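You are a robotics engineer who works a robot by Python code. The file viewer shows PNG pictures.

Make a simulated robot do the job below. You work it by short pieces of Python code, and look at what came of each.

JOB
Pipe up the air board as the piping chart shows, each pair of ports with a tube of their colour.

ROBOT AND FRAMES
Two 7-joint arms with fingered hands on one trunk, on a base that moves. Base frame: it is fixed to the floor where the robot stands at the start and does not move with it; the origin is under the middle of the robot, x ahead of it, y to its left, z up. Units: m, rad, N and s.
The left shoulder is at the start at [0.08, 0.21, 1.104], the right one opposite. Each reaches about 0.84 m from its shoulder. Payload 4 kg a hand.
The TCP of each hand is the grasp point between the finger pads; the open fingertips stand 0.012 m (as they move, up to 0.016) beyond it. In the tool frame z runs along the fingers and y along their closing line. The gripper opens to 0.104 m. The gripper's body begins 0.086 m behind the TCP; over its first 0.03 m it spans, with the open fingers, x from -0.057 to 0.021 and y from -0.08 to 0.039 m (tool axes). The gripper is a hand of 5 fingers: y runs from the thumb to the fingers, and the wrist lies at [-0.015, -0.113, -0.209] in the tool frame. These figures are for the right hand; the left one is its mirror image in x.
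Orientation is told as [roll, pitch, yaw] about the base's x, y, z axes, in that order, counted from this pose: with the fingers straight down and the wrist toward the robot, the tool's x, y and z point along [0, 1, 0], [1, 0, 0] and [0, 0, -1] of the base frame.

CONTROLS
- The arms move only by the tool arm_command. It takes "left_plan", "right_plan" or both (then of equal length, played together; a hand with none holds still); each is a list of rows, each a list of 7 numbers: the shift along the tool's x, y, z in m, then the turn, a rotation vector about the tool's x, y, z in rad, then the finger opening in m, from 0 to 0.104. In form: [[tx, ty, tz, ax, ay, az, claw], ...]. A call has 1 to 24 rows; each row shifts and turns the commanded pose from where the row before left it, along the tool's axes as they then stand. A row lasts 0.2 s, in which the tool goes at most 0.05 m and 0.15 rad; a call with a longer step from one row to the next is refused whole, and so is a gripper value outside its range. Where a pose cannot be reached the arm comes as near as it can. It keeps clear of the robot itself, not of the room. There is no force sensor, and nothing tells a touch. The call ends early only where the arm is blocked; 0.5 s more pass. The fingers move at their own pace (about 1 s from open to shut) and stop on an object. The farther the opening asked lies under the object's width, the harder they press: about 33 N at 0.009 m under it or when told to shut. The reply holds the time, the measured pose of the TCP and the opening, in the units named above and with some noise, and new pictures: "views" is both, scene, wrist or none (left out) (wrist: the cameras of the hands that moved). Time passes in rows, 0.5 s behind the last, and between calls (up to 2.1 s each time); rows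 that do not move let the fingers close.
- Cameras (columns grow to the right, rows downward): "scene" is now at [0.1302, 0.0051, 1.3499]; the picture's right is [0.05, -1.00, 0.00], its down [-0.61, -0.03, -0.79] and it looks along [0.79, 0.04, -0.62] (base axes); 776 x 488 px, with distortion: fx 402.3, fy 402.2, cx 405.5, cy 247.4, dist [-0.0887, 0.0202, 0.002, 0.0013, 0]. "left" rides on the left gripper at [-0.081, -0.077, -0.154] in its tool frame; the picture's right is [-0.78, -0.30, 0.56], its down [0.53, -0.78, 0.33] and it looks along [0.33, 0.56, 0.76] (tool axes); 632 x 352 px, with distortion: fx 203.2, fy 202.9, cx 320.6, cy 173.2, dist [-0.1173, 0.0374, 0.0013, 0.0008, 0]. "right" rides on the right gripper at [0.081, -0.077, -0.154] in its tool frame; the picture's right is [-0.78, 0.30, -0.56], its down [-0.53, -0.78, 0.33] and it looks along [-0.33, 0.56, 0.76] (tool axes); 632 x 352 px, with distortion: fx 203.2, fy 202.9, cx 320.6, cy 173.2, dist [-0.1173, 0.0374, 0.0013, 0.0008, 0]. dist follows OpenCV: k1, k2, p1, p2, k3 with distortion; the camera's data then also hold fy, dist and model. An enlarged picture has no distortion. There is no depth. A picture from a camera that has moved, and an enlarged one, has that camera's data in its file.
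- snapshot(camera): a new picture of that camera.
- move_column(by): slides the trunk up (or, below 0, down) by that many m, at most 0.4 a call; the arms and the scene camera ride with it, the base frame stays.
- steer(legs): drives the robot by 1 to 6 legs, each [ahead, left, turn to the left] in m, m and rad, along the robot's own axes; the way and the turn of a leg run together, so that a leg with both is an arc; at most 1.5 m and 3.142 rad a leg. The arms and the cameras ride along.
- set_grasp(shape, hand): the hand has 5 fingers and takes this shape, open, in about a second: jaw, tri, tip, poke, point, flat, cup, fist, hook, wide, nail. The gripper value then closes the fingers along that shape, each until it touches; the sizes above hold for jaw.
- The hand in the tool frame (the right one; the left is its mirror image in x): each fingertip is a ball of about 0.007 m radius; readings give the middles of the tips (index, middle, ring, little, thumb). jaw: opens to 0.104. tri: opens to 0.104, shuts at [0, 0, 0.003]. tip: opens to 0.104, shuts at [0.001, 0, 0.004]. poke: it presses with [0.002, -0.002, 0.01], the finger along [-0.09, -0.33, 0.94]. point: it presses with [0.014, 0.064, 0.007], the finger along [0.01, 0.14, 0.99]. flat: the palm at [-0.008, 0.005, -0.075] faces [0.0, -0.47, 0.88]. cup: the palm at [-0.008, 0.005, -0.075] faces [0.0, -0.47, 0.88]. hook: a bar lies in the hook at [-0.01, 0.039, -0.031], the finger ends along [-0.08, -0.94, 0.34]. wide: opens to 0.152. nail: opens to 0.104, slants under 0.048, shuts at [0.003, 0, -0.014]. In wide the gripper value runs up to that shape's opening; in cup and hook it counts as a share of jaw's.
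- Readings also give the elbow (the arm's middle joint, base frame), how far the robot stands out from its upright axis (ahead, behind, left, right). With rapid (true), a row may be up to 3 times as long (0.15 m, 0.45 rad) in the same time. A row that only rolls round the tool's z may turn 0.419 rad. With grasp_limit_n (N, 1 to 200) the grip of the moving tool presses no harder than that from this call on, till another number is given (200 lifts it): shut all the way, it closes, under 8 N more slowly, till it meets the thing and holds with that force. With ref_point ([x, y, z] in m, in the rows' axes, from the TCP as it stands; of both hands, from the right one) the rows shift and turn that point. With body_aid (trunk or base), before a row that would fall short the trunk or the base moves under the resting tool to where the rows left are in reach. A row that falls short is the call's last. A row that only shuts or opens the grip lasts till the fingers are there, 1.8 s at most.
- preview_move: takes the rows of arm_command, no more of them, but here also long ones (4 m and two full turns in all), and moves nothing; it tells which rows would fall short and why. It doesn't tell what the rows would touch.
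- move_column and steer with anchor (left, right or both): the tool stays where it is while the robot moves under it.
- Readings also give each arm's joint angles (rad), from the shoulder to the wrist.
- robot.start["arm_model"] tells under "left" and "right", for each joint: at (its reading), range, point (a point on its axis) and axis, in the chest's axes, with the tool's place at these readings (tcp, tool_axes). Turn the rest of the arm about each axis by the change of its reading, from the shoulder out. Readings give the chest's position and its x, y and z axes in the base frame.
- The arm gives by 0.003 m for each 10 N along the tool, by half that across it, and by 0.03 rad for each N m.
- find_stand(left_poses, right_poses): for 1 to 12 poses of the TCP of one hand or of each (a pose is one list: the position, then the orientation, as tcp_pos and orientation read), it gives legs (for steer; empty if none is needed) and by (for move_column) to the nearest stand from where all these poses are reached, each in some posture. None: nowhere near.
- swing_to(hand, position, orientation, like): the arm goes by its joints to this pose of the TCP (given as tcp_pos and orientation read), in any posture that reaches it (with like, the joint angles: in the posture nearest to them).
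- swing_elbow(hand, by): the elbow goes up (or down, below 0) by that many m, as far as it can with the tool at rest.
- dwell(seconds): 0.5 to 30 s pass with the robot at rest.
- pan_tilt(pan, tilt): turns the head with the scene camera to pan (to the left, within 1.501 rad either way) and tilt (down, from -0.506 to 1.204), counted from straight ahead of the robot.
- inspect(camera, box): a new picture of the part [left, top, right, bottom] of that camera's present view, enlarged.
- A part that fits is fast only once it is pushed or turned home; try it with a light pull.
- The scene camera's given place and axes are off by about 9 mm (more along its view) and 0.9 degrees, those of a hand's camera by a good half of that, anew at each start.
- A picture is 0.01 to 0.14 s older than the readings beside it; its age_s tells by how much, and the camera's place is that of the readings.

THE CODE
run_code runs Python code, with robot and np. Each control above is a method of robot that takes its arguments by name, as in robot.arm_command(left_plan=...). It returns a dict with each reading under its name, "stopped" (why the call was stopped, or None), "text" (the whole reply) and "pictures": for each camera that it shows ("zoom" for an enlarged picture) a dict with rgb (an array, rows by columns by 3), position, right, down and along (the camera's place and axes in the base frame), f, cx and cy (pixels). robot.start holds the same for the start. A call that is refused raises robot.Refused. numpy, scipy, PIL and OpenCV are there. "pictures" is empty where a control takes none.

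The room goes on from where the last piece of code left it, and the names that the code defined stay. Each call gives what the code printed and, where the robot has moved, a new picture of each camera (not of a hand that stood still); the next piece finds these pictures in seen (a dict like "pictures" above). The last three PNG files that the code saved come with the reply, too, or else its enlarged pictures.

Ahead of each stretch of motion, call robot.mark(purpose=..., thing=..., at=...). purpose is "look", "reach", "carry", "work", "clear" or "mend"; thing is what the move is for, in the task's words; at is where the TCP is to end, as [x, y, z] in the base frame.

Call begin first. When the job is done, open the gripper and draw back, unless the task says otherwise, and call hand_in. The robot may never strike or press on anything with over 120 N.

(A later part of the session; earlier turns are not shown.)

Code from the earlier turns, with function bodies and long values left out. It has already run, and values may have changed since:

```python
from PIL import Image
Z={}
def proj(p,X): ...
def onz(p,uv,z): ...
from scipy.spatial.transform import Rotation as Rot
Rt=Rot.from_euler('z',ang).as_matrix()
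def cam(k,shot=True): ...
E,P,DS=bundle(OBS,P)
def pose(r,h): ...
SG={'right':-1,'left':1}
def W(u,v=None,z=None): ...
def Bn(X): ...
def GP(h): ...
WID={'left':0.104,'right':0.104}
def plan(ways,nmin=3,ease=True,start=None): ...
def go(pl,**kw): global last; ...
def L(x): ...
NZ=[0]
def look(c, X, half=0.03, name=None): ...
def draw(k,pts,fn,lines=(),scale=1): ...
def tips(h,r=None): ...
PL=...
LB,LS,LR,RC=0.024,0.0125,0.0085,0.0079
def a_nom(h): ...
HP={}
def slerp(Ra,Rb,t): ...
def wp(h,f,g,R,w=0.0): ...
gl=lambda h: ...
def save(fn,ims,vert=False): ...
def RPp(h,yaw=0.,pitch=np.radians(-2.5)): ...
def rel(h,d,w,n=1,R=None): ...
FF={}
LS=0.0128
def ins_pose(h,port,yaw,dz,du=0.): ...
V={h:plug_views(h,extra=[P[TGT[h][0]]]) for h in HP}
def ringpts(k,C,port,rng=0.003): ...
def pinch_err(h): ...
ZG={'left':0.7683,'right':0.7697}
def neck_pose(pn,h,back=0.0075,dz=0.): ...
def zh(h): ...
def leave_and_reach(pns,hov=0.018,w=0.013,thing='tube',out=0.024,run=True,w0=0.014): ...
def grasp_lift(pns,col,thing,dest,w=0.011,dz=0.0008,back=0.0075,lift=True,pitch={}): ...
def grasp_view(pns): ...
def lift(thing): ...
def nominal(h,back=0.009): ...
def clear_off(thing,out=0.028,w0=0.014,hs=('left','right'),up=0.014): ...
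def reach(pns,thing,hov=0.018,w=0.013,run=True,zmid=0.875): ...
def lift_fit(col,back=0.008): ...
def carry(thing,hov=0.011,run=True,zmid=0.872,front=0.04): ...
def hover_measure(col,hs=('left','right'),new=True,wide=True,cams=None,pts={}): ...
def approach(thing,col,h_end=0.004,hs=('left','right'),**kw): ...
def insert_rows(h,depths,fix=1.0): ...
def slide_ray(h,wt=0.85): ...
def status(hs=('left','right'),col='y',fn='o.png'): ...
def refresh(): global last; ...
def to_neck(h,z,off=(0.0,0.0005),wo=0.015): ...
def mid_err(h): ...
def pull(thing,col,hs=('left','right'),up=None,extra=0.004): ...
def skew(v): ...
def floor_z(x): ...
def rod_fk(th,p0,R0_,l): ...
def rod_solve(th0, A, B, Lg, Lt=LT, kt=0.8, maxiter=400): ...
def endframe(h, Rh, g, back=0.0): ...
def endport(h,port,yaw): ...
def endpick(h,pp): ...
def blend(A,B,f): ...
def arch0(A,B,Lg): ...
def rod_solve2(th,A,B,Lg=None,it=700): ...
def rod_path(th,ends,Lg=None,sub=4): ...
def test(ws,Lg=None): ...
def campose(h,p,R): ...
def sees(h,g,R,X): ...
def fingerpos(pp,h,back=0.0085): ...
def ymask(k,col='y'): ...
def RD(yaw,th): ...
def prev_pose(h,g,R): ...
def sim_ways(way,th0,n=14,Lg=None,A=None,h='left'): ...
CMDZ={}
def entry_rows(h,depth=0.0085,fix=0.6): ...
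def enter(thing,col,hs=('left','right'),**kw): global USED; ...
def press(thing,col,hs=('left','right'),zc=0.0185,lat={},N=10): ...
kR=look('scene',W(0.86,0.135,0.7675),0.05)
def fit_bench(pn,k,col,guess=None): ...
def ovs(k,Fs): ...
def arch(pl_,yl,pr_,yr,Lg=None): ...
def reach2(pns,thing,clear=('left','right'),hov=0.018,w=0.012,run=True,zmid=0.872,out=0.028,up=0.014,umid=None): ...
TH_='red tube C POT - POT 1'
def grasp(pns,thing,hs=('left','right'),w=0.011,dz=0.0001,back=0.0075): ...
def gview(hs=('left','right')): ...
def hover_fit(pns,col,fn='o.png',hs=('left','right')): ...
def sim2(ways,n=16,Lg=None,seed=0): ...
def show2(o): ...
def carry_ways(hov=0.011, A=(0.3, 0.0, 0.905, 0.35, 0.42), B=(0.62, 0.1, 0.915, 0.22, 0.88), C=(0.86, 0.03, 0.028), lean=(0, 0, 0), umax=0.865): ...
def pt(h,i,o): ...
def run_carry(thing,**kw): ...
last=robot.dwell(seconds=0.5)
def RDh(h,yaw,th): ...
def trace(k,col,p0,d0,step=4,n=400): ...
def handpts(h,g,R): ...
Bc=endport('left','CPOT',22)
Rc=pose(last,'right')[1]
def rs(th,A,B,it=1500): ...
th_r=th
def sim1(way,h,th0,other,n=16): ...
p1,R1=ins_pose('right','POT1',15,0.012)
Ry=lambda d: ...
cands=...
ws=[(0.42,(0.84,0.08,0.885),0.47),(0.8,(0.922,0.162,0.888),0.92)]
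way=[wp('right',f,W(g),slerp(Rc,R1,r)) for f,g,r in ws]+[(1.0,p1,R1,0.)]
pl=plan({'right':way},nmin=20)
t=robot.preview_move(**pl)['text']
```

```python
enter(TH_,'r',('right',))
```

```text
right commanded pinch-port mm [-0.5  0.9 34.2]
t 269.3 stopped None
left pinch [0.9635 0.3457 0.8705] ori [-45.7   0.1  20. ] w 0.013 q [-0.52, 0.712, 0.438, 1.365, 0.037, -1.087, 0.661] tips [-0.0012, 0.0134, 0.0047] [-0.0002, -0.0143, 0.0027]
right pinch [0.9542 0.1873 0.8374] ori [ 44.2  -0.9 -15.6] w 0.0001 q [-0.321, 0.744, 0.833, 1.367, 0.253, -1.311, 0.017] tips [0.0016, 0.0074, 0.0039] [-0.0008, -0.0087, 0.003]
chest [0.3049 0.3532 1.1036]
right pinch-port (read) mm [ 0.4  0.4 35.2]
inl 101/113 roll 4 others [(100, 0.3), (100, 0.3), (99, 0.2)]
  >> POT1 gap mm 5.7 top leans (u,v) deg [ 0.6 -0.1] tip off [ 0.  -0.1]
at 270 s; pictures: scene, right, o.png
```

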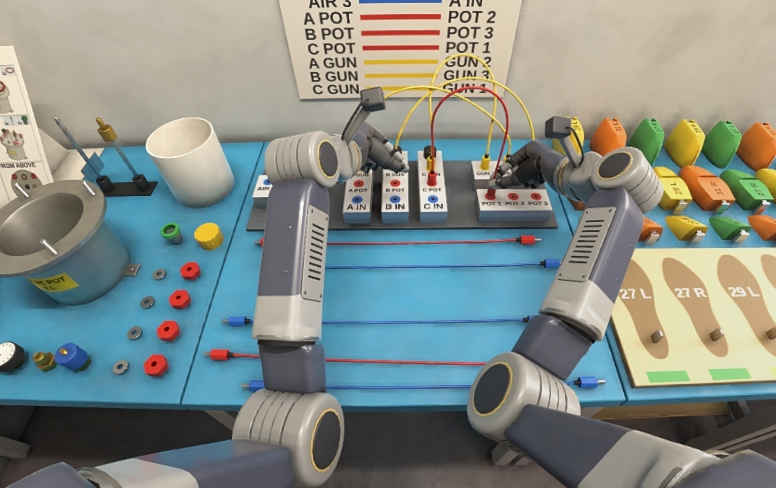

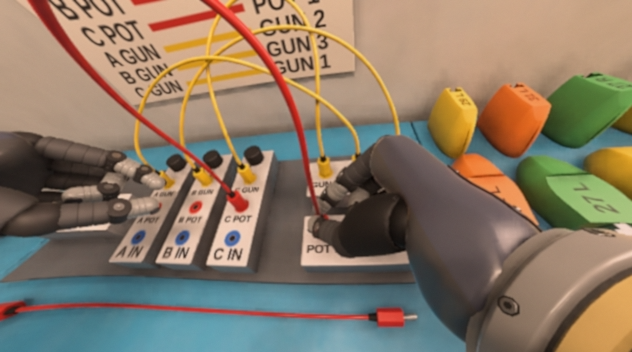

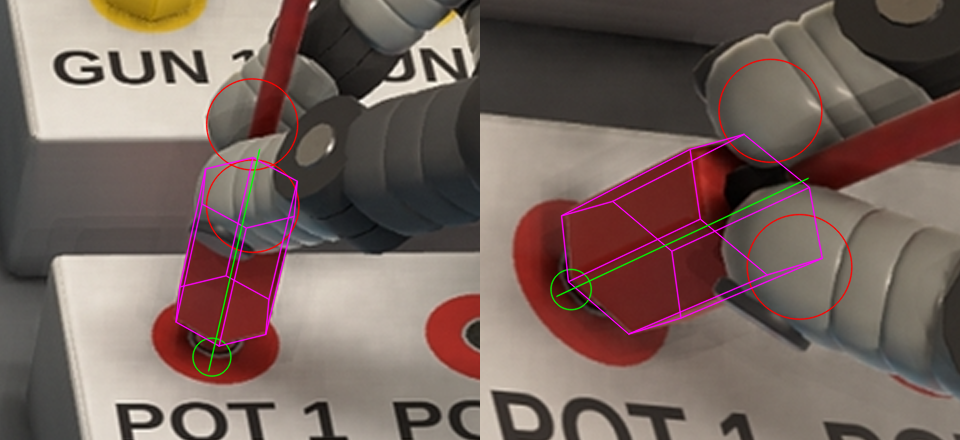

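```python
press(TH_,'r',('right',),zc=0.0175)
```

```text
t 271.1 stopped None
left pinch [0.9634 0.3464 0.8718] ori [-45.8  -0.1  20. ] w 0.013 q [-0.518, 0.714, 0.438, 1.361, 0.037, -1.086, 0.66] tips [-0.0012, 0.0134, 0.0047] [-0.0002, -0.0143, 0.0027]
right pinch [0.9528 0.1875 0.8298] ori [ 44.5  -1.5 -15.5] w 0.0 q [-0.319, 0.724, 0.838, 1.351, 0.283, -1.279, -0.007] tips [0.0007, 0.007, 0.0049] [0.0008, -0.0082, 0.0029]
chest [0.3027 0.3529 1.1045]
right pinch-port (read) mm [-0.9  1.2 27.4]
inl 88/100 roll 2 others [(84, 1.6), (83, 0.2), (82, 1.6)]
  >> POT1 gap mm 0.2 top leans (u,v) deg [ 1.  -0.5] tip off [-0.4  0.2]
at 271 s; pictures: scene, right, o.png
```

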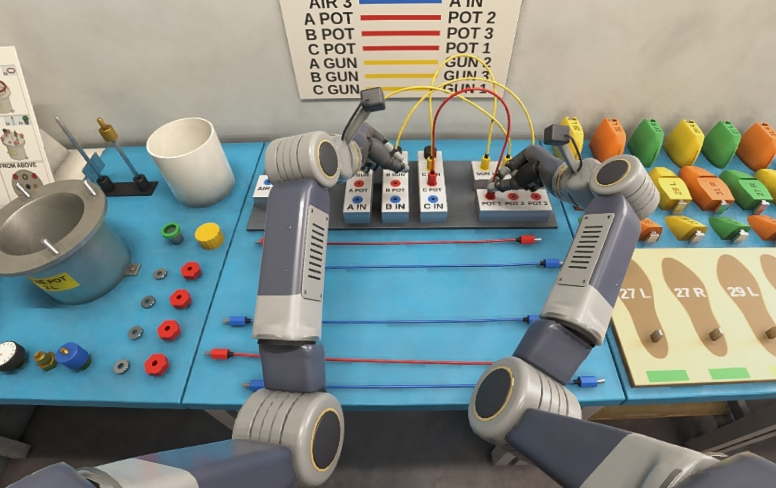

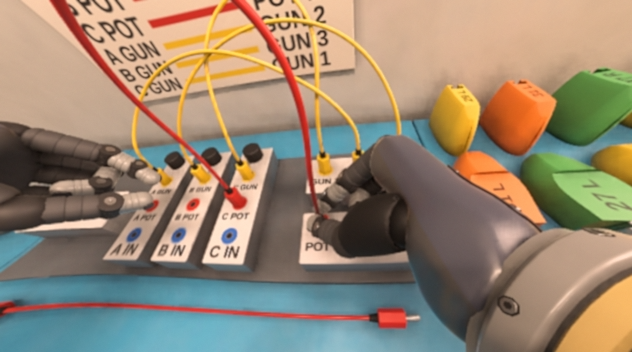

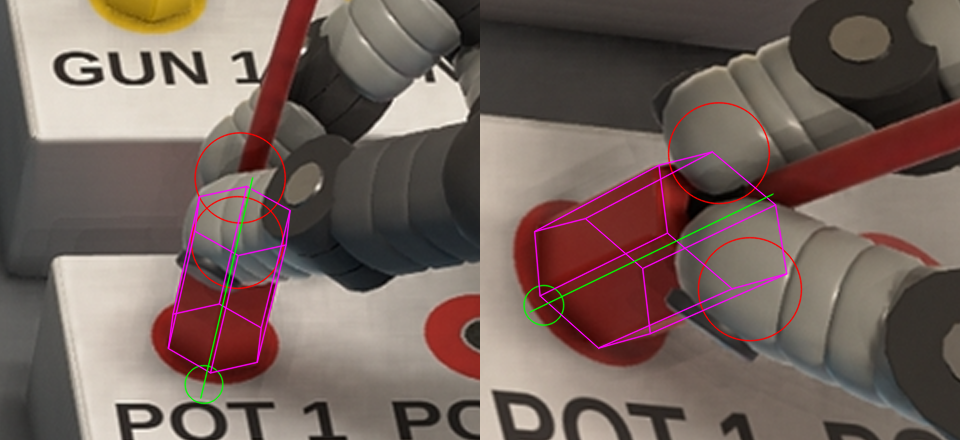

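```python
def pull(thing,col,hs=('left','right'),more=0.0,extra=0.004,N=5):
    pl={}
    for h in hs:
        lag=max(0.006,min(0.016,pinch_err(h)[2]-CMDZ[h]))
        pl[h+'_plan']=(rel(h,[0,0,-more],0.0,2) if more else [])+rel(h,[0,0,lag+more+0.001],0.0,2)+rel(h,[0,0,extra],0.0,2)
    robot.mark(purpose='work',thing=thing+', light pull',at=L(np.array(last[hs[-1]+'_tcp_pos'])+[0,0,extra]))
    go(pl,grasp_limit_n=N);status(hs,col=col)
pull(TH_,'r',('right',),more=0.003,N=6)
```

```text
t 273.1 stopped None
left pinch [0.9651 0.3463 0.8704] ori [-45.7   0.1  20. ] w 0.013 q [-0.52, 0.712, 0.436, 1.367, 0.037, -1.089, 0.661] tips [-0.0012, 0.0134, 0.0047] [-0.0002, -0.0143, 0.0027]
right pinch [0.9551 0.1885 0.8332] ori [ 44.   -0.6 -15.2] w 0.0 q [-0.318, 0.737, 0.827, 1.363, 0.26, -1.309, 0.012] tips [0.0014, 0.0081, 0.0054] [-0.0002, -0.0082, 0.0031]
chest [0.3064 0.3525 1.104 ]
right pinch-port (read) mm [ 2.   2.2 30.6]
inl 83/100 roll -4 others [(81, 0.4), (79, 0.9), (78, 0.1)]
  >> POT1 gap mm 1.8 top leans (u,v) deg [-0.6 -0.2] tip off [0.3 0.2]
at 273 s; pictures: scene, o.png
```

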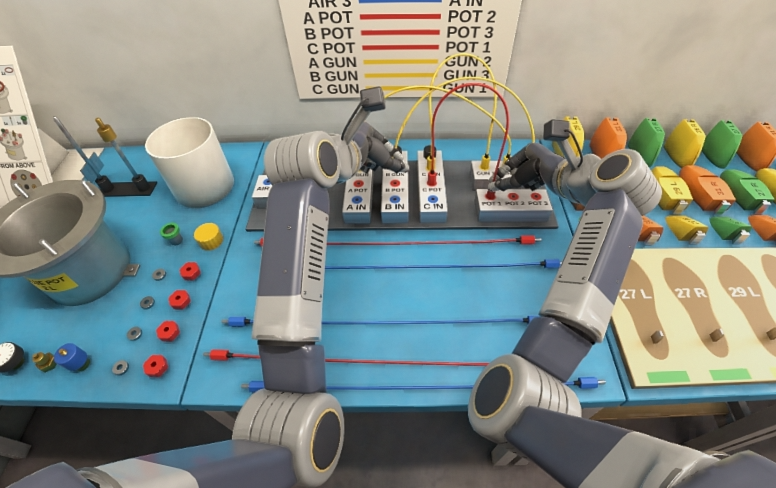

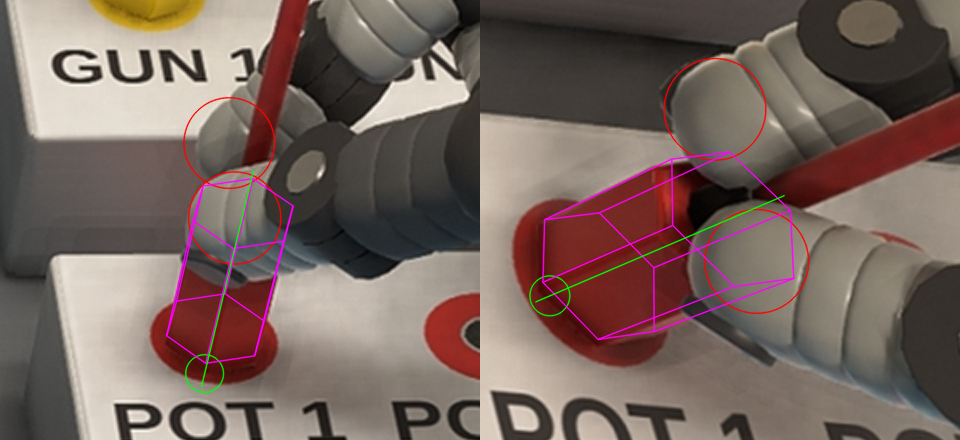

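```python
print(V['right'],NZ)
def gam(im,g=0.55): return (255*(im/255.)**g).astype(np.uint8)
def cropX(k,X,half=0.02,out=380):
    C=cam(k);uv=proj(C,X);m=half*C['f']/((X-C['position'])@C['along'])
    im=Image.fromarray(Z[k]['rgb']).transform((out,out),Image.EXTENT,(uv[0]-m,uv[1]-m,uv[0]+m,uv[1]+m),Image.BICUBIC);return np.array(im)
n=int(V['right'][0][2:]);X=P['POT1']+[0,0,0.012]
save('o.png',[np.concatenate([gam(cropX('s_%d'%i,X,0.022,480)),gam(cropX('l_%d'%(i+1),X,0.026,480))],1) for i in (n-2,n)],vert=True)
```

```text
('s_413', 'l_414') [314]
at 273 s; pictures: o.png
```

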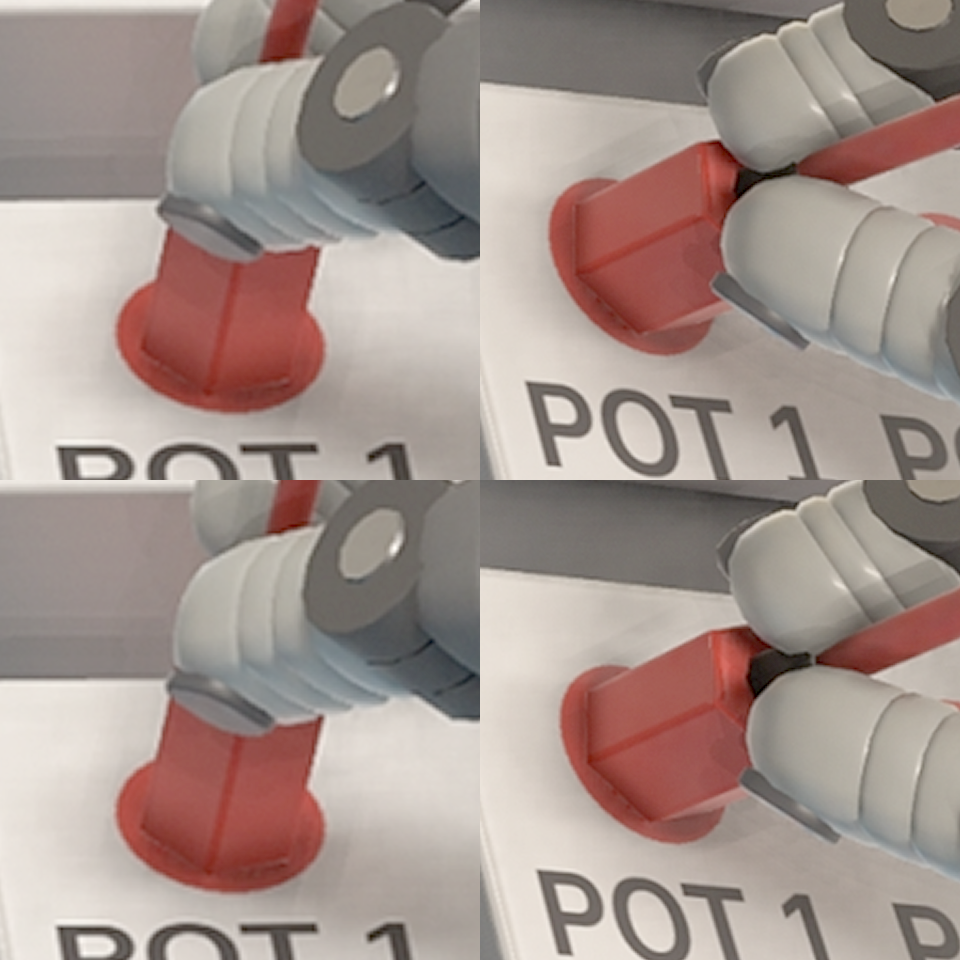

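```python
def zoomk(c,box):
    NZ[0]+=1;k='%s_%d'%(c[0],NZ[0]+100);Z[k]=robot.inspect(camera=c,box=box)['pictures']['zoom'];return k
def trace3(port,col,k1,k2,every=8,z0=0.038):
    X0=P[port]+[0,0,z0];X1=X0+[0,0,0.005]
    T={k:trace(k,col,proj(cam(k),X0),proj(cam(k),X1)-proj(cam(k),X0),step=3) for k in (k1,k2)}
    out=[];zprev=X0[2]
    for q in T[k1][::every]:
        zs=np.arange(max(0.76,zprev-0.025),zprev+0.03,0.0003);X=np.array([onz(cam(k1),q,z) for z in zs]);uv=proj(cam(k2),X)
        dd=np.min(np.linalg.norm(uv[:,None]-T[k2][None],axis=2),1);i=np.argmin(dd)
        if dd[i]<3: out.append(Bn(X[i]));zprev=zs[i]
    return np.array(out)
k1=zoomk('scene',[360,60,580,198]);k2=zoomk('left',[0,0,632,351])
tp3=trace3('CPOT','r',k1,k2);print(tp3.round(3))
save('o.png',[draw(k,[(W(p),0.002,(0,255,0)) for p in tp3],None,[],1) for k in (k1,k2)],vert=True)
```

```text
[[0.989 0.291 0.84 ]
 [0.992 0.291 0.854]
 [0.991 0.291 0.87 ]
 [0.989 0.293 0.887]
 [0.988 0.294 0.902]
 [0.986 0.295 0.917]
 [0.985 0.296 0.932]
 [0.983 0.295 0.946]
 [0.982 0.293 0.959]
 [0.98  0.289 0.971]
 [0.979 0.284 0.981]
 [0.977 0.278 0.991]
 [0.976 0.27  0.998]
 [0.974 0.262 1.005]
 [0.972 0.253 1.01 ]
 [0.992 0.24  0.999]
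 [1.021 0.223 0.982]
 [1.044 0.206 0.966]
 [1.077 0.187 0.941]
 [1.104 0.169 0.916]
 [0.962 0.182 0.946]
 [0.959 0.182 0.935]
 [0.959 0.182 0.923]
 [0.958 0.183 0.91 ]
 [0.955 0.185 0.899]
 [0.954 0.186 0.886]
 [0.954 0.186 0.871]
 [0.953 0.187 0.857]
 [0.954 0.187 0.841]]
at 273 s; pictures: o.png
```

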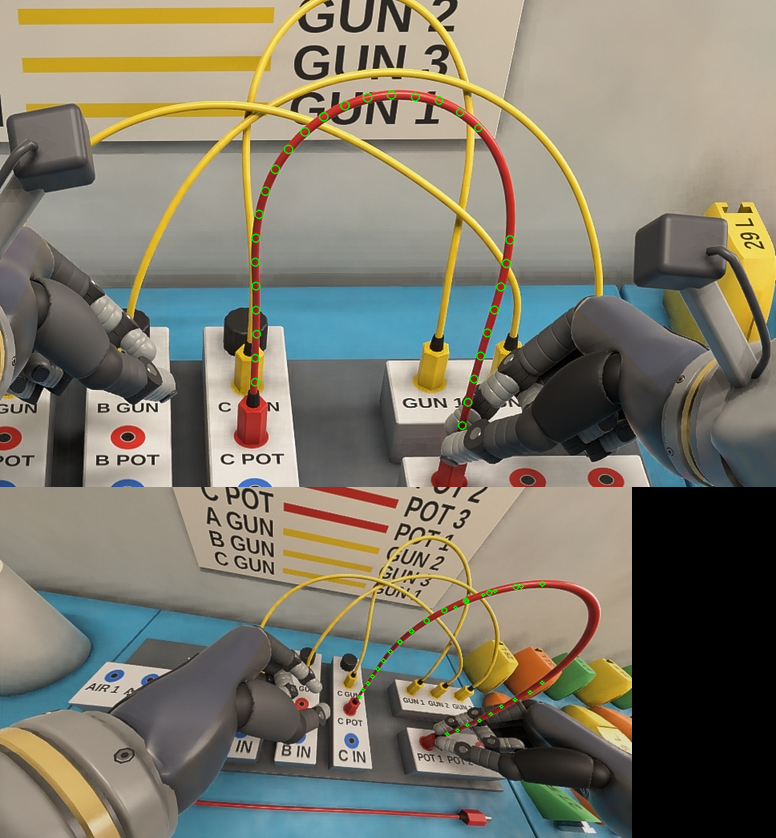

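```python
print('POT front foot',[Bn(onz(cam(kR),np.array(q,float),0.769)) for q in ((130,85),(510,82))],'top',[Bn(onz(cam(kR),np.array(q,float),0.802)) for q in ((130,18),(530,16))])
pL,RL=pose(last,'left');X=pL+RL@np.array([0.01,0.02,-0.035])
ka=look('right',X,0.06)
def toolgrid(k,h):
    p,R=pose(last,h);ln=[]
    for y in (0.02,0.03,0.04,0.05): ln.append((p+R@np.array([0,y,0.0]),p+R@np.array([0,y,-0.09]),(0,255,0) if y!=0.04 else (255,0,255)))
    for z in (0,-0.02,-0.04,-0.06,-0.08): ln.append((p+R@np.array([0,0.02,z]),p+R@np.array([0,0.05,z]),(0,255,0)))
    return draw(k,[],None,ln,1)
pR,RR_=pose(last,'right');kb=look('left',pR+RR_@np.array([0,0.02,-0.035]),0.06);kc=look('left',X,0.05)
save('o.png',[toolgrid(ka,'left'),toolgrid(kb,'right'),toolgrid(kc,'left')],vert=True)
```

```text
POT front foot [array([0.9217, 0.2015, 0.769 ]), array([0.9217, 0.0841, 0.769 ])] top [array([0.9189, 0.2069, 0.802 ]), array([0.9185, 0.0881, 0.802 ])]
at 273 s; pictures: o.png
```

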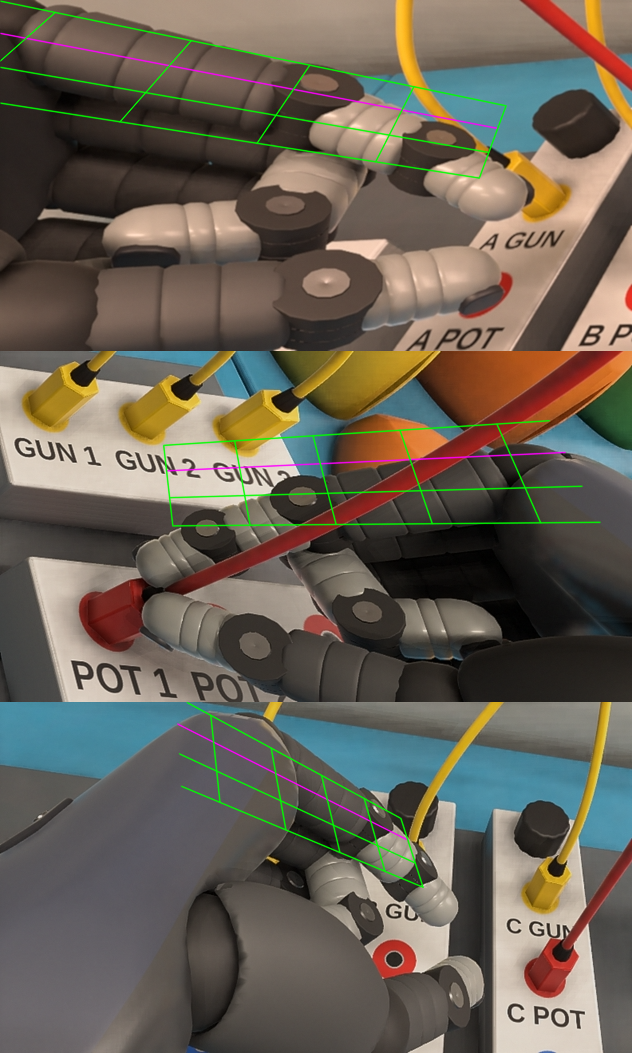

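```python
YO={'left':0.,'right':np.radians(6)}
def neck_pose(pn,h,back=0.0075,dz=0.):
    pp=PL[pn];side=SG[h];R=RPp(h,-side*pp[3]+YO[h],np.radians(-1))
    g=Bn(W(pp[:3])-back*W(np.sin(pp[3]),side*np.cos(pp[3]),0));g[2]=ZG[h]+dz
    return W(g),R
def grasp(pns,thing,hs=('left','right'),dz=0.0,back=0.0075,du={}):
    ways={};gs={}
    for h in hs:
        pp=PL[pns[h]];side=SG[h];R=RPp(h,-side*pp[3]+YO[h],np.radians(-1));w=WID[h]
        g=fingerpos(pp,h,back)+W(du.get(h,0),0,dz);gs[h]=g
        ways[h]=[wp(h,0.45,g+[0,0,0.010],slerp(pose(last,h)[1],R,0.9),w),wp(h,1.0,g,R,w)]
    pl=plan(ways,nmin=4)
    for k in pl: pl[k]+=[[0,0,0,0,0,0,0.0]]*2
    robot.mark(purpose='reach',thing=thing,at=L(ways[hs[-1]][-1][1]))
    r=go(pl,grasp_limit_n=5)
    for h in gs: print(h,'off target mm',(Bn(gl(h)-gs[h])*1000).round(1),'tips apart',round(np.linalg.norm(np.subtract(*tips(h)))*1000,1))
    gview(hs)
PNS={'left':'L1','right':'R1'};TH_='red tube B POT - POT 3'
r=reach2(PNS,TH_,clear=('right',),w=0.009,umid=0.895)
hover_fit(PNS,'r')
```

```text
22
every row is in reach

t 277.8 stopped None
left pinch [0.8799 0.5625 0.7855] ori [43.5 -1.3 -0. ] w 0.0112 q [-0.29, 0.497, -0.082, 1.41, -0.803, -1.401, 0.037] tips [-0.0008, 0.0106, 0.0042] [-0.0005, -0.0133, 0.0029]
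right pinch [0.877  0.1458 0.789 ] ori [-44.   -1.3   6. ] w 0.0088 q [-0.429, 0.445, 0.133, 1.496, -0.819, -1.3, -0.112] tips [0.0012, 0.011, 0.0039] [-0.0005, -0.0124, 0.0028]
chest [0.3051 0.3537 1.104 ]
inl 72/74 roll 4 others [(67, 0.0), (66, 0.0), (66, 0.0)]
inl 34/44 roll 1 others [(31, 0.1), (26, 0.1), (25, 0.1)]
L1 [0.879  0.5705 0.7679 0.0091] scene [0.8797 0.5705 0.7675] slide 1.0
inl 56/65 roll -5 others [(51, 0.0), (51, 0.0), (50, 0.1)]
inl 46/57 roll -1 others [(32, 4.4), (31, 4.1), (31, 0.1)]
R1 [0.8785 0.1383 0.7685 0.0047] scene [0.8796 0.1383 0.7675] slide 0.975
at 278 s; pictures: scene, right, left, o.png
```

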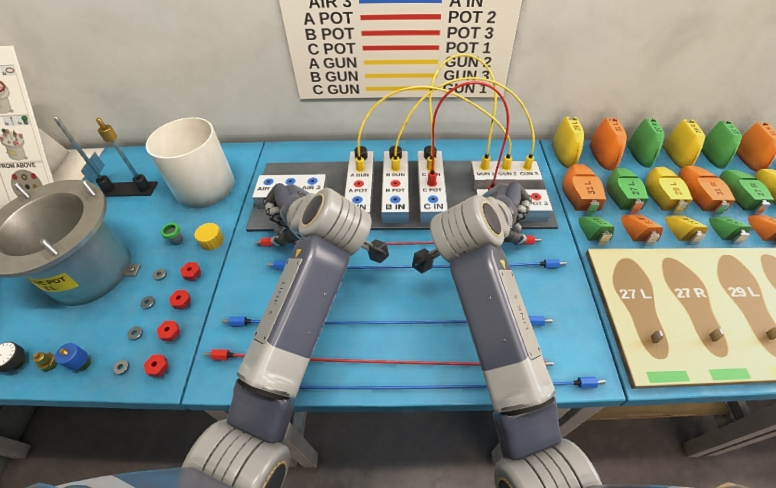

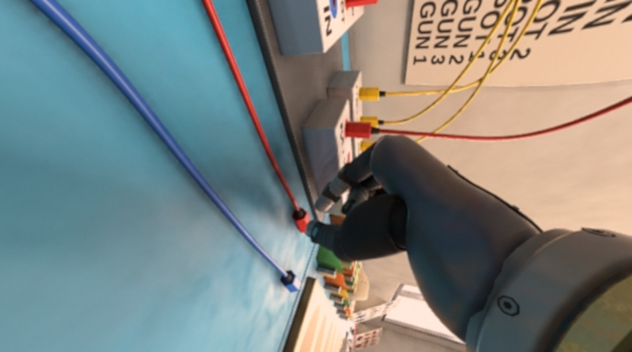

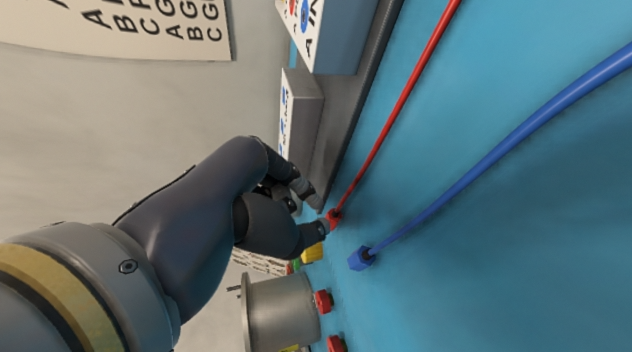

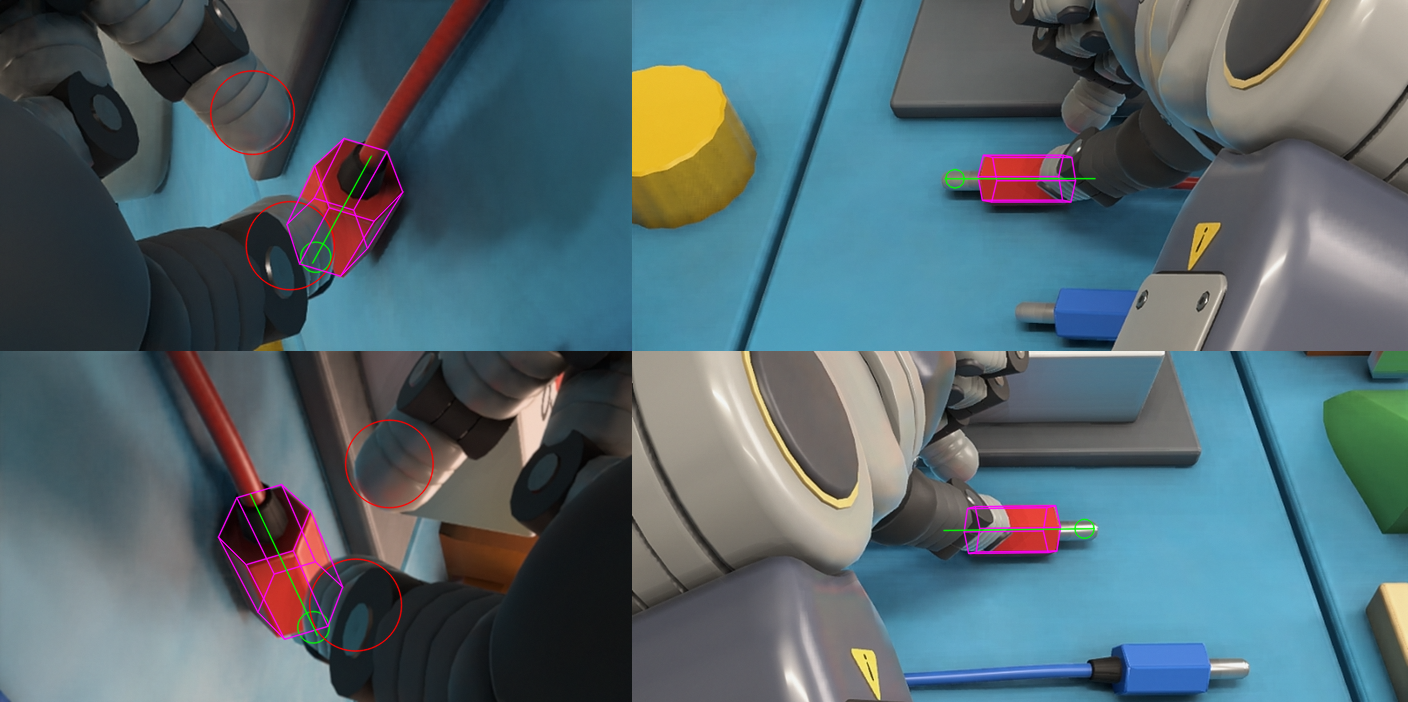

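```python
grasp(PNS,TH_,dz=-0.0007,back=0.0077)
```

```text
t 279.8 stopped None
left pinch [0.8793 0.5631 0.7676] ori [44.2 -1.  -0.6] w 0.0104 q [-0.288, 0.475, -0.087, 1.379, -0.813, -1.365, 0.065] tips [-0.0003, 0.0087, 0.0026] [-0.0006, -0.0091, 0.002]
right pinch [0.8784 0.1455 0.7687] ori [-44.   -0.9   5.9] w 0.0002 q [-0.426, 0.431, 0.131, 1.449, -0.824, -1.262, -0.073] tips [0.0007, 0.0083, 0.005] [0.0003, -0.0081, 0.0045]
chest [0.3045 0.3539 1.104 ]
left off target mm [0.4 0.3 0.4] tips apart 17.8
right off target mm [-0.  -0.5  0.9] tips apart 16.4
at 280 s; pictures: scene, right, left, o.png
```

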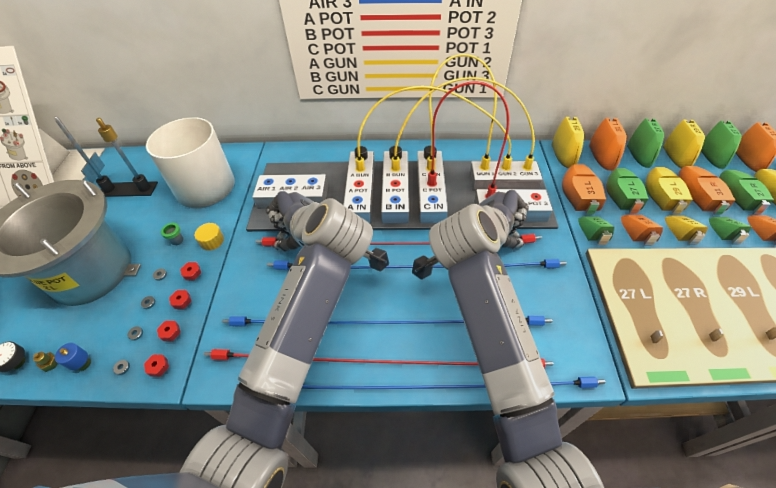

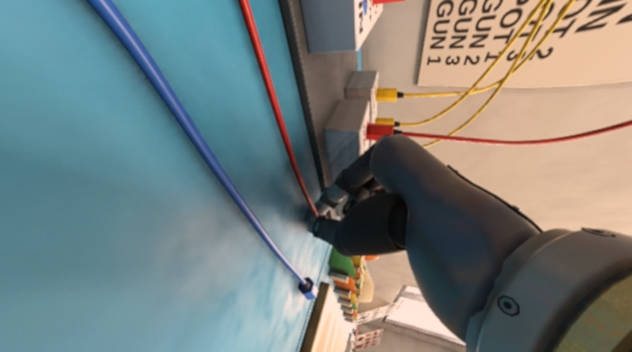

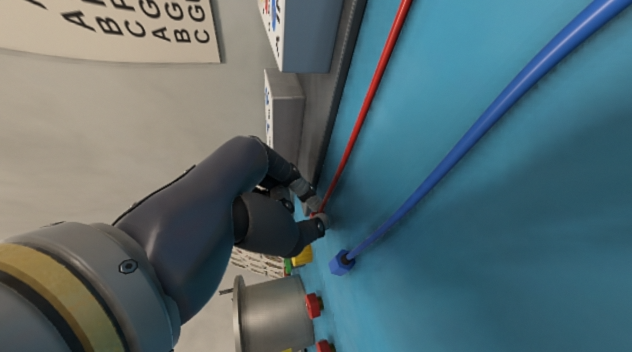

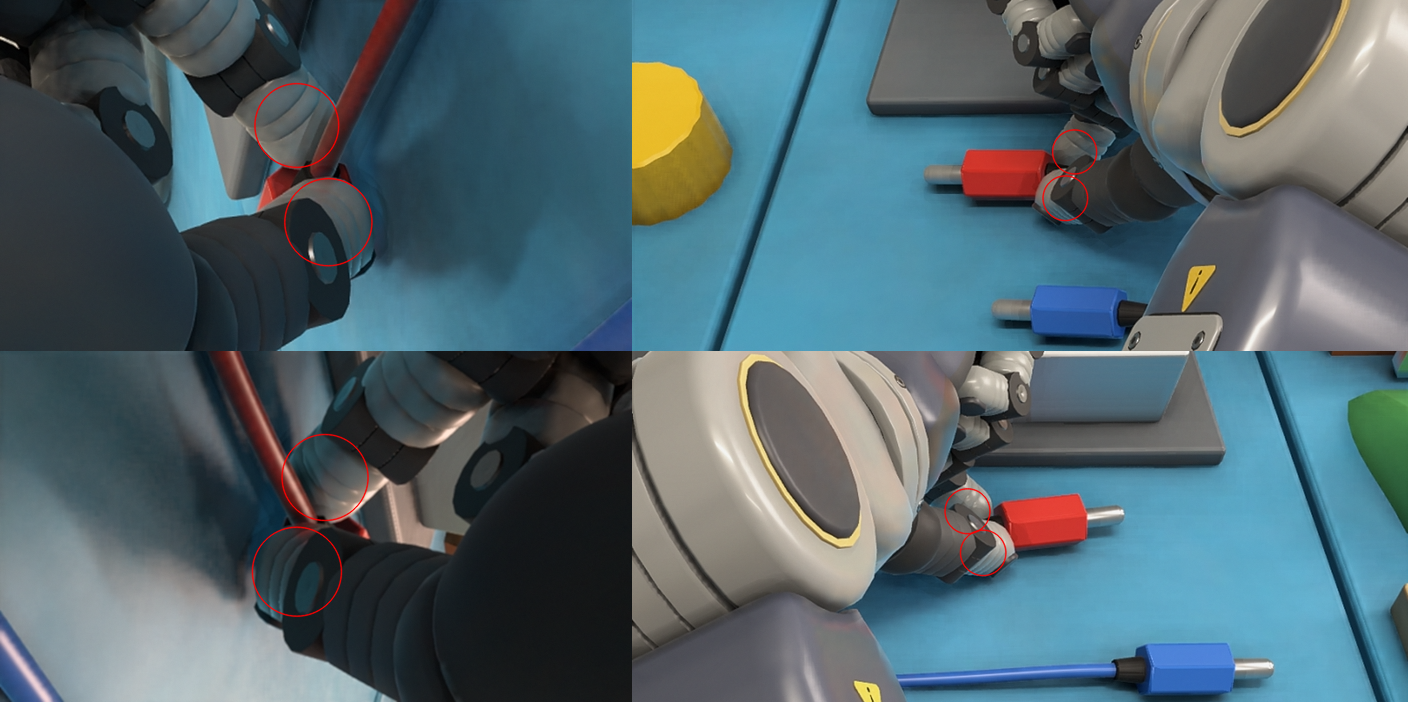

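```python
def lift(thing,hs=('left','right'),inw=0.007):
    pl={h+'_plan':rel(h,[0,-SG[h]*inw*0.12,0.004],0.0)+rel(h,[0,-SG[h]*inw*0.88,0.018],0.0,3) for h in hs}
    robot.mark(purpose='carry',thing=thing,at=L(np.array(last[hs[-1]+'_tcp_pos'])+[0,0,0.022]))
    go(pl);gview(hs);print([round(np.linalg.norm(np.subtract(*tips(h)))*1000,1) for h in hs],'span',np.linalg.norm(gl('left')-gl('right')))
lift(TH_)
```

```text
t 281.0 stopped None
left pinch [0.8767 0.5548 0.7895] ori [44.2 -0.7 -0.6] w 0.0093 q [-0.302, 0.506, -0.091, 1.414, -0.806, -1.424, 0.026] tips [-0.0003, 0.0087, 0.0026] [-0.0004, -0.0098, 0.0021]
right pinch [0.8777 0.1525 0.7917] ori [-44.1  -0.7   5.9] w 0.0002 q [-0.438, 0.463, 0.124, 1.482, -0.82, -1.321, -0.11] tips [0.0007, 0.0083, 0.005] [0.0002, -0.009, 0.003]
chest [0.3051 0.3537 1.104 ]
[18.5, 17.4] span 0.4023570840105456
at 281 s; pictures: scene, right, left, o.png
```

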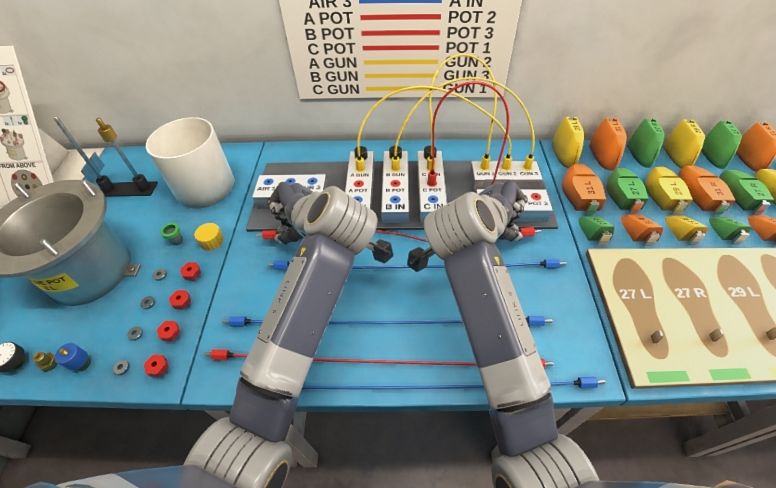

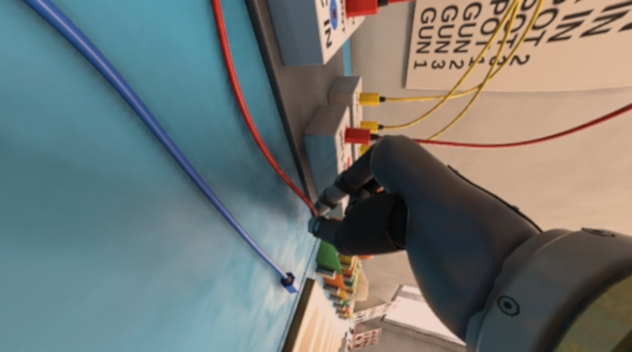

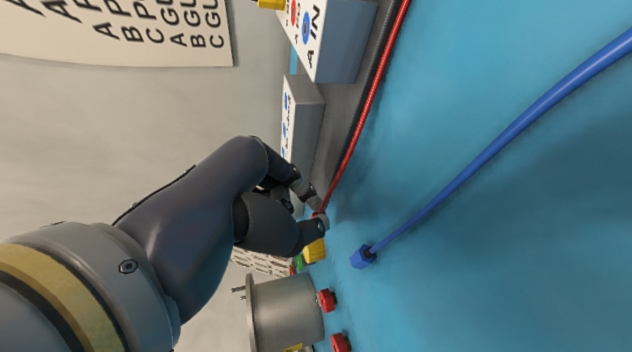

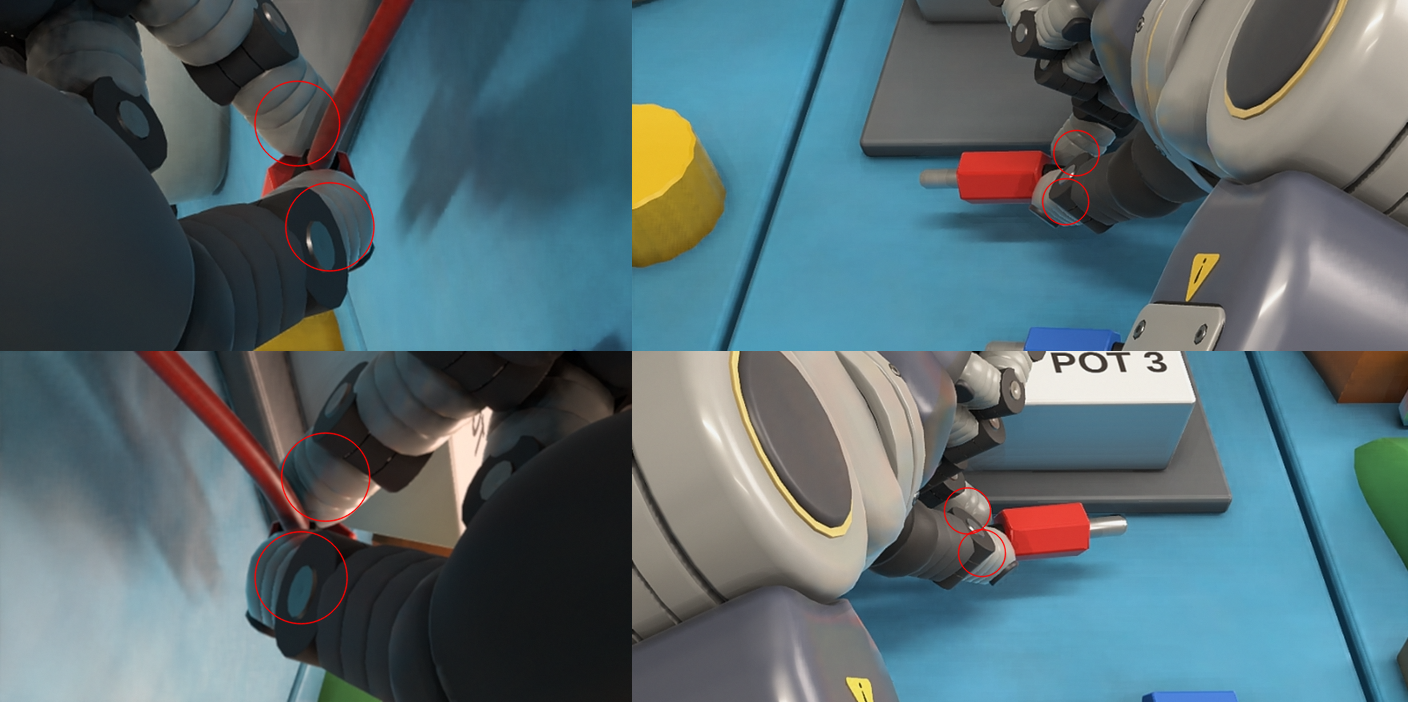

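```python
LG=0.11;YO['right']=0.
for h in ('left','right'): nominal(h,0.006)
HP['left']=(HP['left'][0]+np.array([0,0,-0.001])+0.0012*np.cross([0,1.,0],a_nom('left')),HP['left'][1],0.05)
HP['right']=(HP['right'][0]-0.0015*np.cross([0,1.,0],a_nom('right')),HP['right'][1],0.05)
TGT={'left':('BPOT',22),'right':('POT3',15)}
def carry_ways(hov=0.011,A=(0.3,0.0,0.89,0.355,0.42),B=(0.62,0.1,0.905,0.27,0.88),C=(0.86,0.03,0.026),lean=(0,0,0),umax=0.865):
    ways={};G0={h:Bn(gl(h)) for h in TGT};PR={h:ins_pose(h,*TGT[h],hov) for h in TGT};G1={h:Bn(PR[h][0]+PR[h][1]@GP(h)) for h in TGT}
    c0=(G0['left']+G0['right'])/2;c1=(G1['left']+G1['right'])/2
    for h in ('left','right'):
        p1,R1=PR[h];R0c=pose(last,h)[1];g0,g1=G0[h],G1[h];way=[]
        for (f,fu,z,span,fr),ln in zip((A,B),lean):
            u=min(g0[0]+fu*(g1[0]-g0[0]),max(umax,g0[0]-0.015));v=c0[1]+min(1,f*1.15)*(c1[1]-c0[1])+SG[h]*span/2
            way.append(wp(h,f,W(u,v,z),Ry(ln)@slerp(R0c,R1,fr)))
        vb=Bn(way[-1][1]+way[-1][2]@GP(h))[1]
        way+=[wp(h,C[0],W(g1[0]-C[1],g1[1]+0.12*(vb-g1[1]),g1[2]+C[2]),Ry(lean[2])@R1),(1.0,p1,R1,0.)];ways[h]=way
    return ways
for kw in (dict(),dict(A=(0.32,0,0.895,0.35,0.48),B=(0.62,0.15,0.905,0.275,0.92),lean=(-3,-4,0))):
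    ways=carry_ways(**kw);print(kw);show2(sim2(ways,n=20));print(len(plan(ways,nmin=16)['left_plan']))
```

```text
{}
   bend   6  10  15  17  18  19  10   3   1   1   1   2   2   3   3   4   5   5   5   5   5
   side   5   4   1   1   1   3  11   8   5   3   2   1   0   0   1   2   2   3   3   3   3
  mid u  83  84  87  87  87  90  96  94  91  89  88  88  88  88  89  90  92  94  95  96  97
  mid z  76  76  77  78  80  81  90  97 101 102 103 104 104 104 104 103 103 102 101 100  99
  low z   0   0   0   0   0   0  90  96   0   0   0   0   0   0   0   0  89  88  88  87  86
 hand u  88  87  87  87  87  87  87  87  86  86  86  86  87  87  88  90  92  94  95  96  97
 hand z  79  81  84  86  87  88  89  90  90  90  90  91  91  91  90  90  89  88  88  87  86
   span  40  39  39  38  37  36  35  34  33  31  30  28  27  27  26  26  26  26  26  26  26
23
{'A': (0.32, 0, 0.895, 0.35, 0.48), 'B': (0.62, 0.15, 0.905, 0.275, 0.92), 'lean': (-3, -4, 0)}
   bend   6  11  15  17  18  16   2   1   0   1   2   3   4   4   4   5   5   5   5   5   5
   side   5   4   2   2   3  10  11   1   1   2   2   3   3   3   3   3   3   3   3   3   3
  mid u  83  84  87  87  86  82  78  86  85  85  85  84  84  85  87  89  92  94  95  96  97
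  mid z  76  76  77  79  80  82  94 101 101 102 103 103 104 104 104 103 102 102 101 100  99
  low z   0   0   0   0   0   0   0   0   0   0   0   0   0   0   0   0  89  88  88  87  86
 hand u  88  87  87  87  87  87  87  86  86  86  86  86  86  87  88  90  92  94  95  96  97
 hand z  79  81  84  86  87  89  89  90  90  90  90  91  91  91  90  90  89  88  88  87  86
   span  40  39  39  38  37  36  35  34  33  31  30  29  28  27  27  26  26  26  26  26  26
25
at 281 s; pictures: none, as the robot has not moved
```

```python
CAMS={}
if run_carry(TH_): hover_measure('r')
```

```text
23
every row is in reach

t 285.9 stopped None
left pinch [0.9901 0.3595 0.8556] ori [-46.1  -0.2  21.8] w 0.0001 q [-0.475, 0.74, 0.442, 1.257, 0.042, -1.0, 0.642] tips [-0.0005, 0.0059, 0.0037] [0.0, -0.0047, 0.0028]
right pinch [0.9545 0.1006 0.8533] ori [ 46.4  -0.2 -14.6] w 0.0002 q [-0.093, 0.876, 0.897, 1.241, 0.269, -1.471, -0.159] tips [0.0007, 0.0083, 0.005] [0.0002, -0.009, 0.003]
chest [0.305  0.3527 1.1036]
s_432 ring pts 74 / 72 shift mm [-0.1  -0.25]
r_433 ring pts 42 / 72 shift mm [-5.16 -1.87]
inl 0/0 roll 3 others [(0, 0.0), (0, 0.0), (0, 0.0)]
left pivot 0.0 side -0.0 roll 3 tips (along,up,side) mm [[-5.2, 0.4, 5.9], [-5.4, 1.4, -4.7]]
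  >> left BPOT tip offset mm [ 1.28  0.3  11.35] axis tilt deg [ 0.3 -0. ]
s_434 ring pts 74 / 72 shift mm [ 0.19 -0.22]
l_435 ring pts 54 / 58 shift mm [1.75 0.88]
inl 141/171 roll 5 others [(133, 0.4), (129, 0.2), (127, 0.2)]
right pivot 13.2 side 3.5 roll 5 tips (along,up,side) mm [[-4.1, 0.7, 10.4], [-5.8, 2.7, -6.9]]
  >> right POT3 tip offset mm [-0.02 -9.47  9.68] axis tilt deg [  0.3 -13.2]
at 286 s; pictures: scene, right, left, o.png
```

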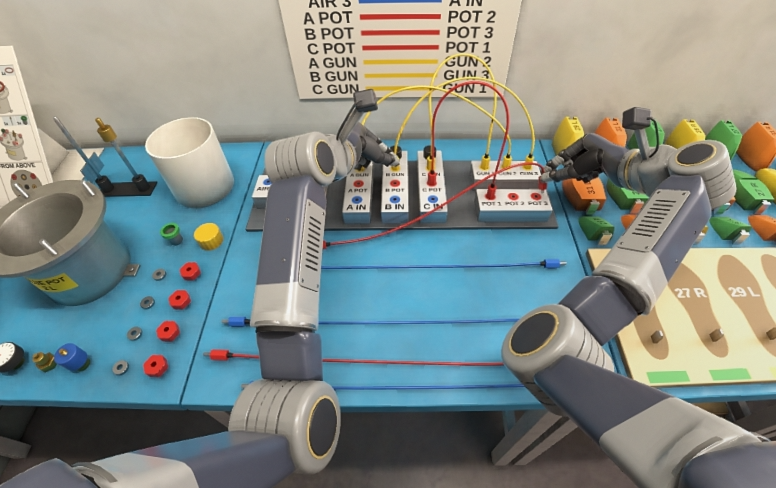

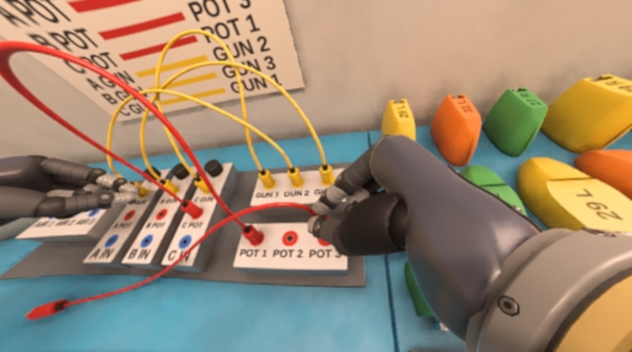

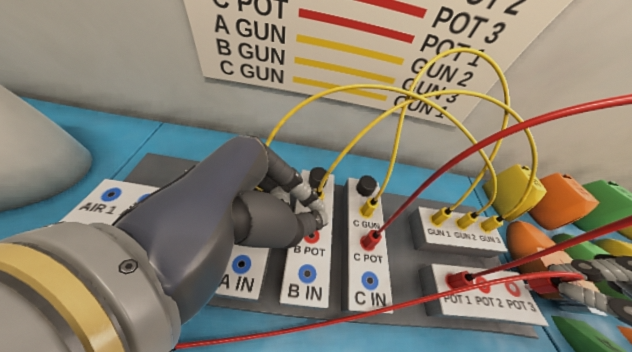

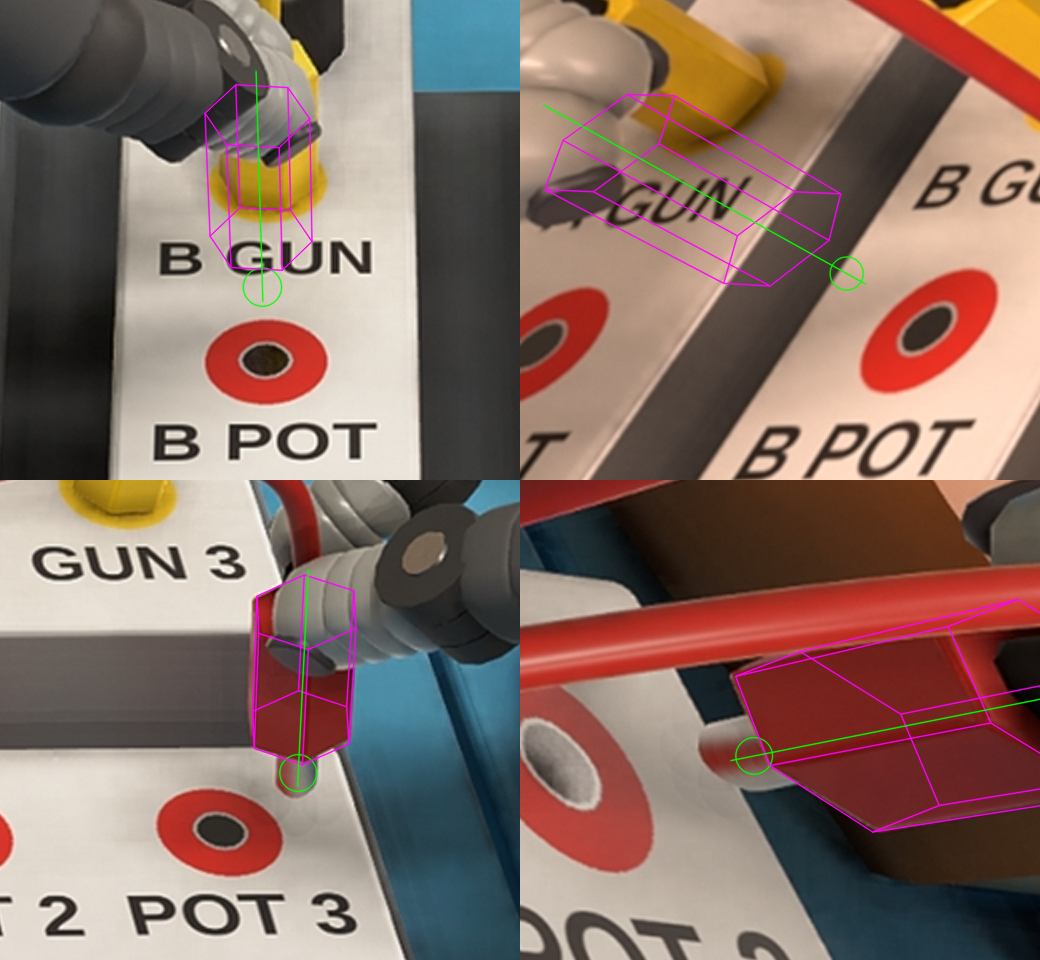

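```python
def approach(thing,col,h_end=0.004,hs=('left','right'),fix=1.0,**kw):
    pl={};he=h_end if isinstance(h_end,dict) else {h:h_end for h in hs};fx=fix if isinstance(fix,dict) else {h:fix for h in hs}
    for h in hs:
        z=(FF[h]['c']+FF[h]['a']*(LB+LS)-P[TGT[h][0]])[2];e=he[h]
        rows=insert_rows(h,[-(z*0.75+e*.25),-(z*.35+e*.65),-e],fx[h]);pl[h+'_plan']=rows
    robot.mark(purpose='carry',thing=thing,at=L(P[TGT[hs[-1]][0]]+[0,0,0.046]))
    go(pl);hover_measure(col,hs=hs,wide=False,**kw)
approach(TH_,'r',h_end=0.004,hs=('right',),fix=0.6);print(pinch_err('right')*1000)
k=look('scene',gl('right')+W(0,-0.06,0),0.08);save('l.png',[Z[k]['rgb']])
```

```text
t 286.8 stopped None
left pinch [0.9901 0.3595 0.8558] ori [-46.1  -0.2  21.8] w 0.0001 q [-0.475, 0.74, 0.442, 1.258, 0.04, -1.002, 0.644] tips [-0.0005, 0.0059, 0.0037] [0.0, -0.0047, 0.0028]
right pinch [0.9547 0.1066 0.8487] ori [ 53.9   1.9 -14.5] w 0.0002 q [-0.073, 0.874, 0.955, 1.182, 0.344, -1.485, -0.147] tips [0.0007, 0.0083, 0.005] [0.0002, -0.009, 0.003]
chest [0.3049 0.3528 1.1036]
s_436 ring pts 66 / 65 shift mm [ 0.19 -0.19]
l_437 ring pts 49 / 60 shift mm [1.47 0.47]
inl 159/202 roll 13 others [(141, 0.6), (140, 0.6), (139, 0.6)]
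right pivot 12.5 side 3.0 roll 13 tips (along,up,side) mm [[-5.0, -0.8, 9.4], [-6.5, 1.2, -7.9]]
  >> right POT3 tip offset mm [0.45 1.02 3.84] axis tilt deg [-0.2 -4.7]
[ 1.2444  4.1644 46.2341]
at 287 s; pictures: scene, right, o.png, l.png
```

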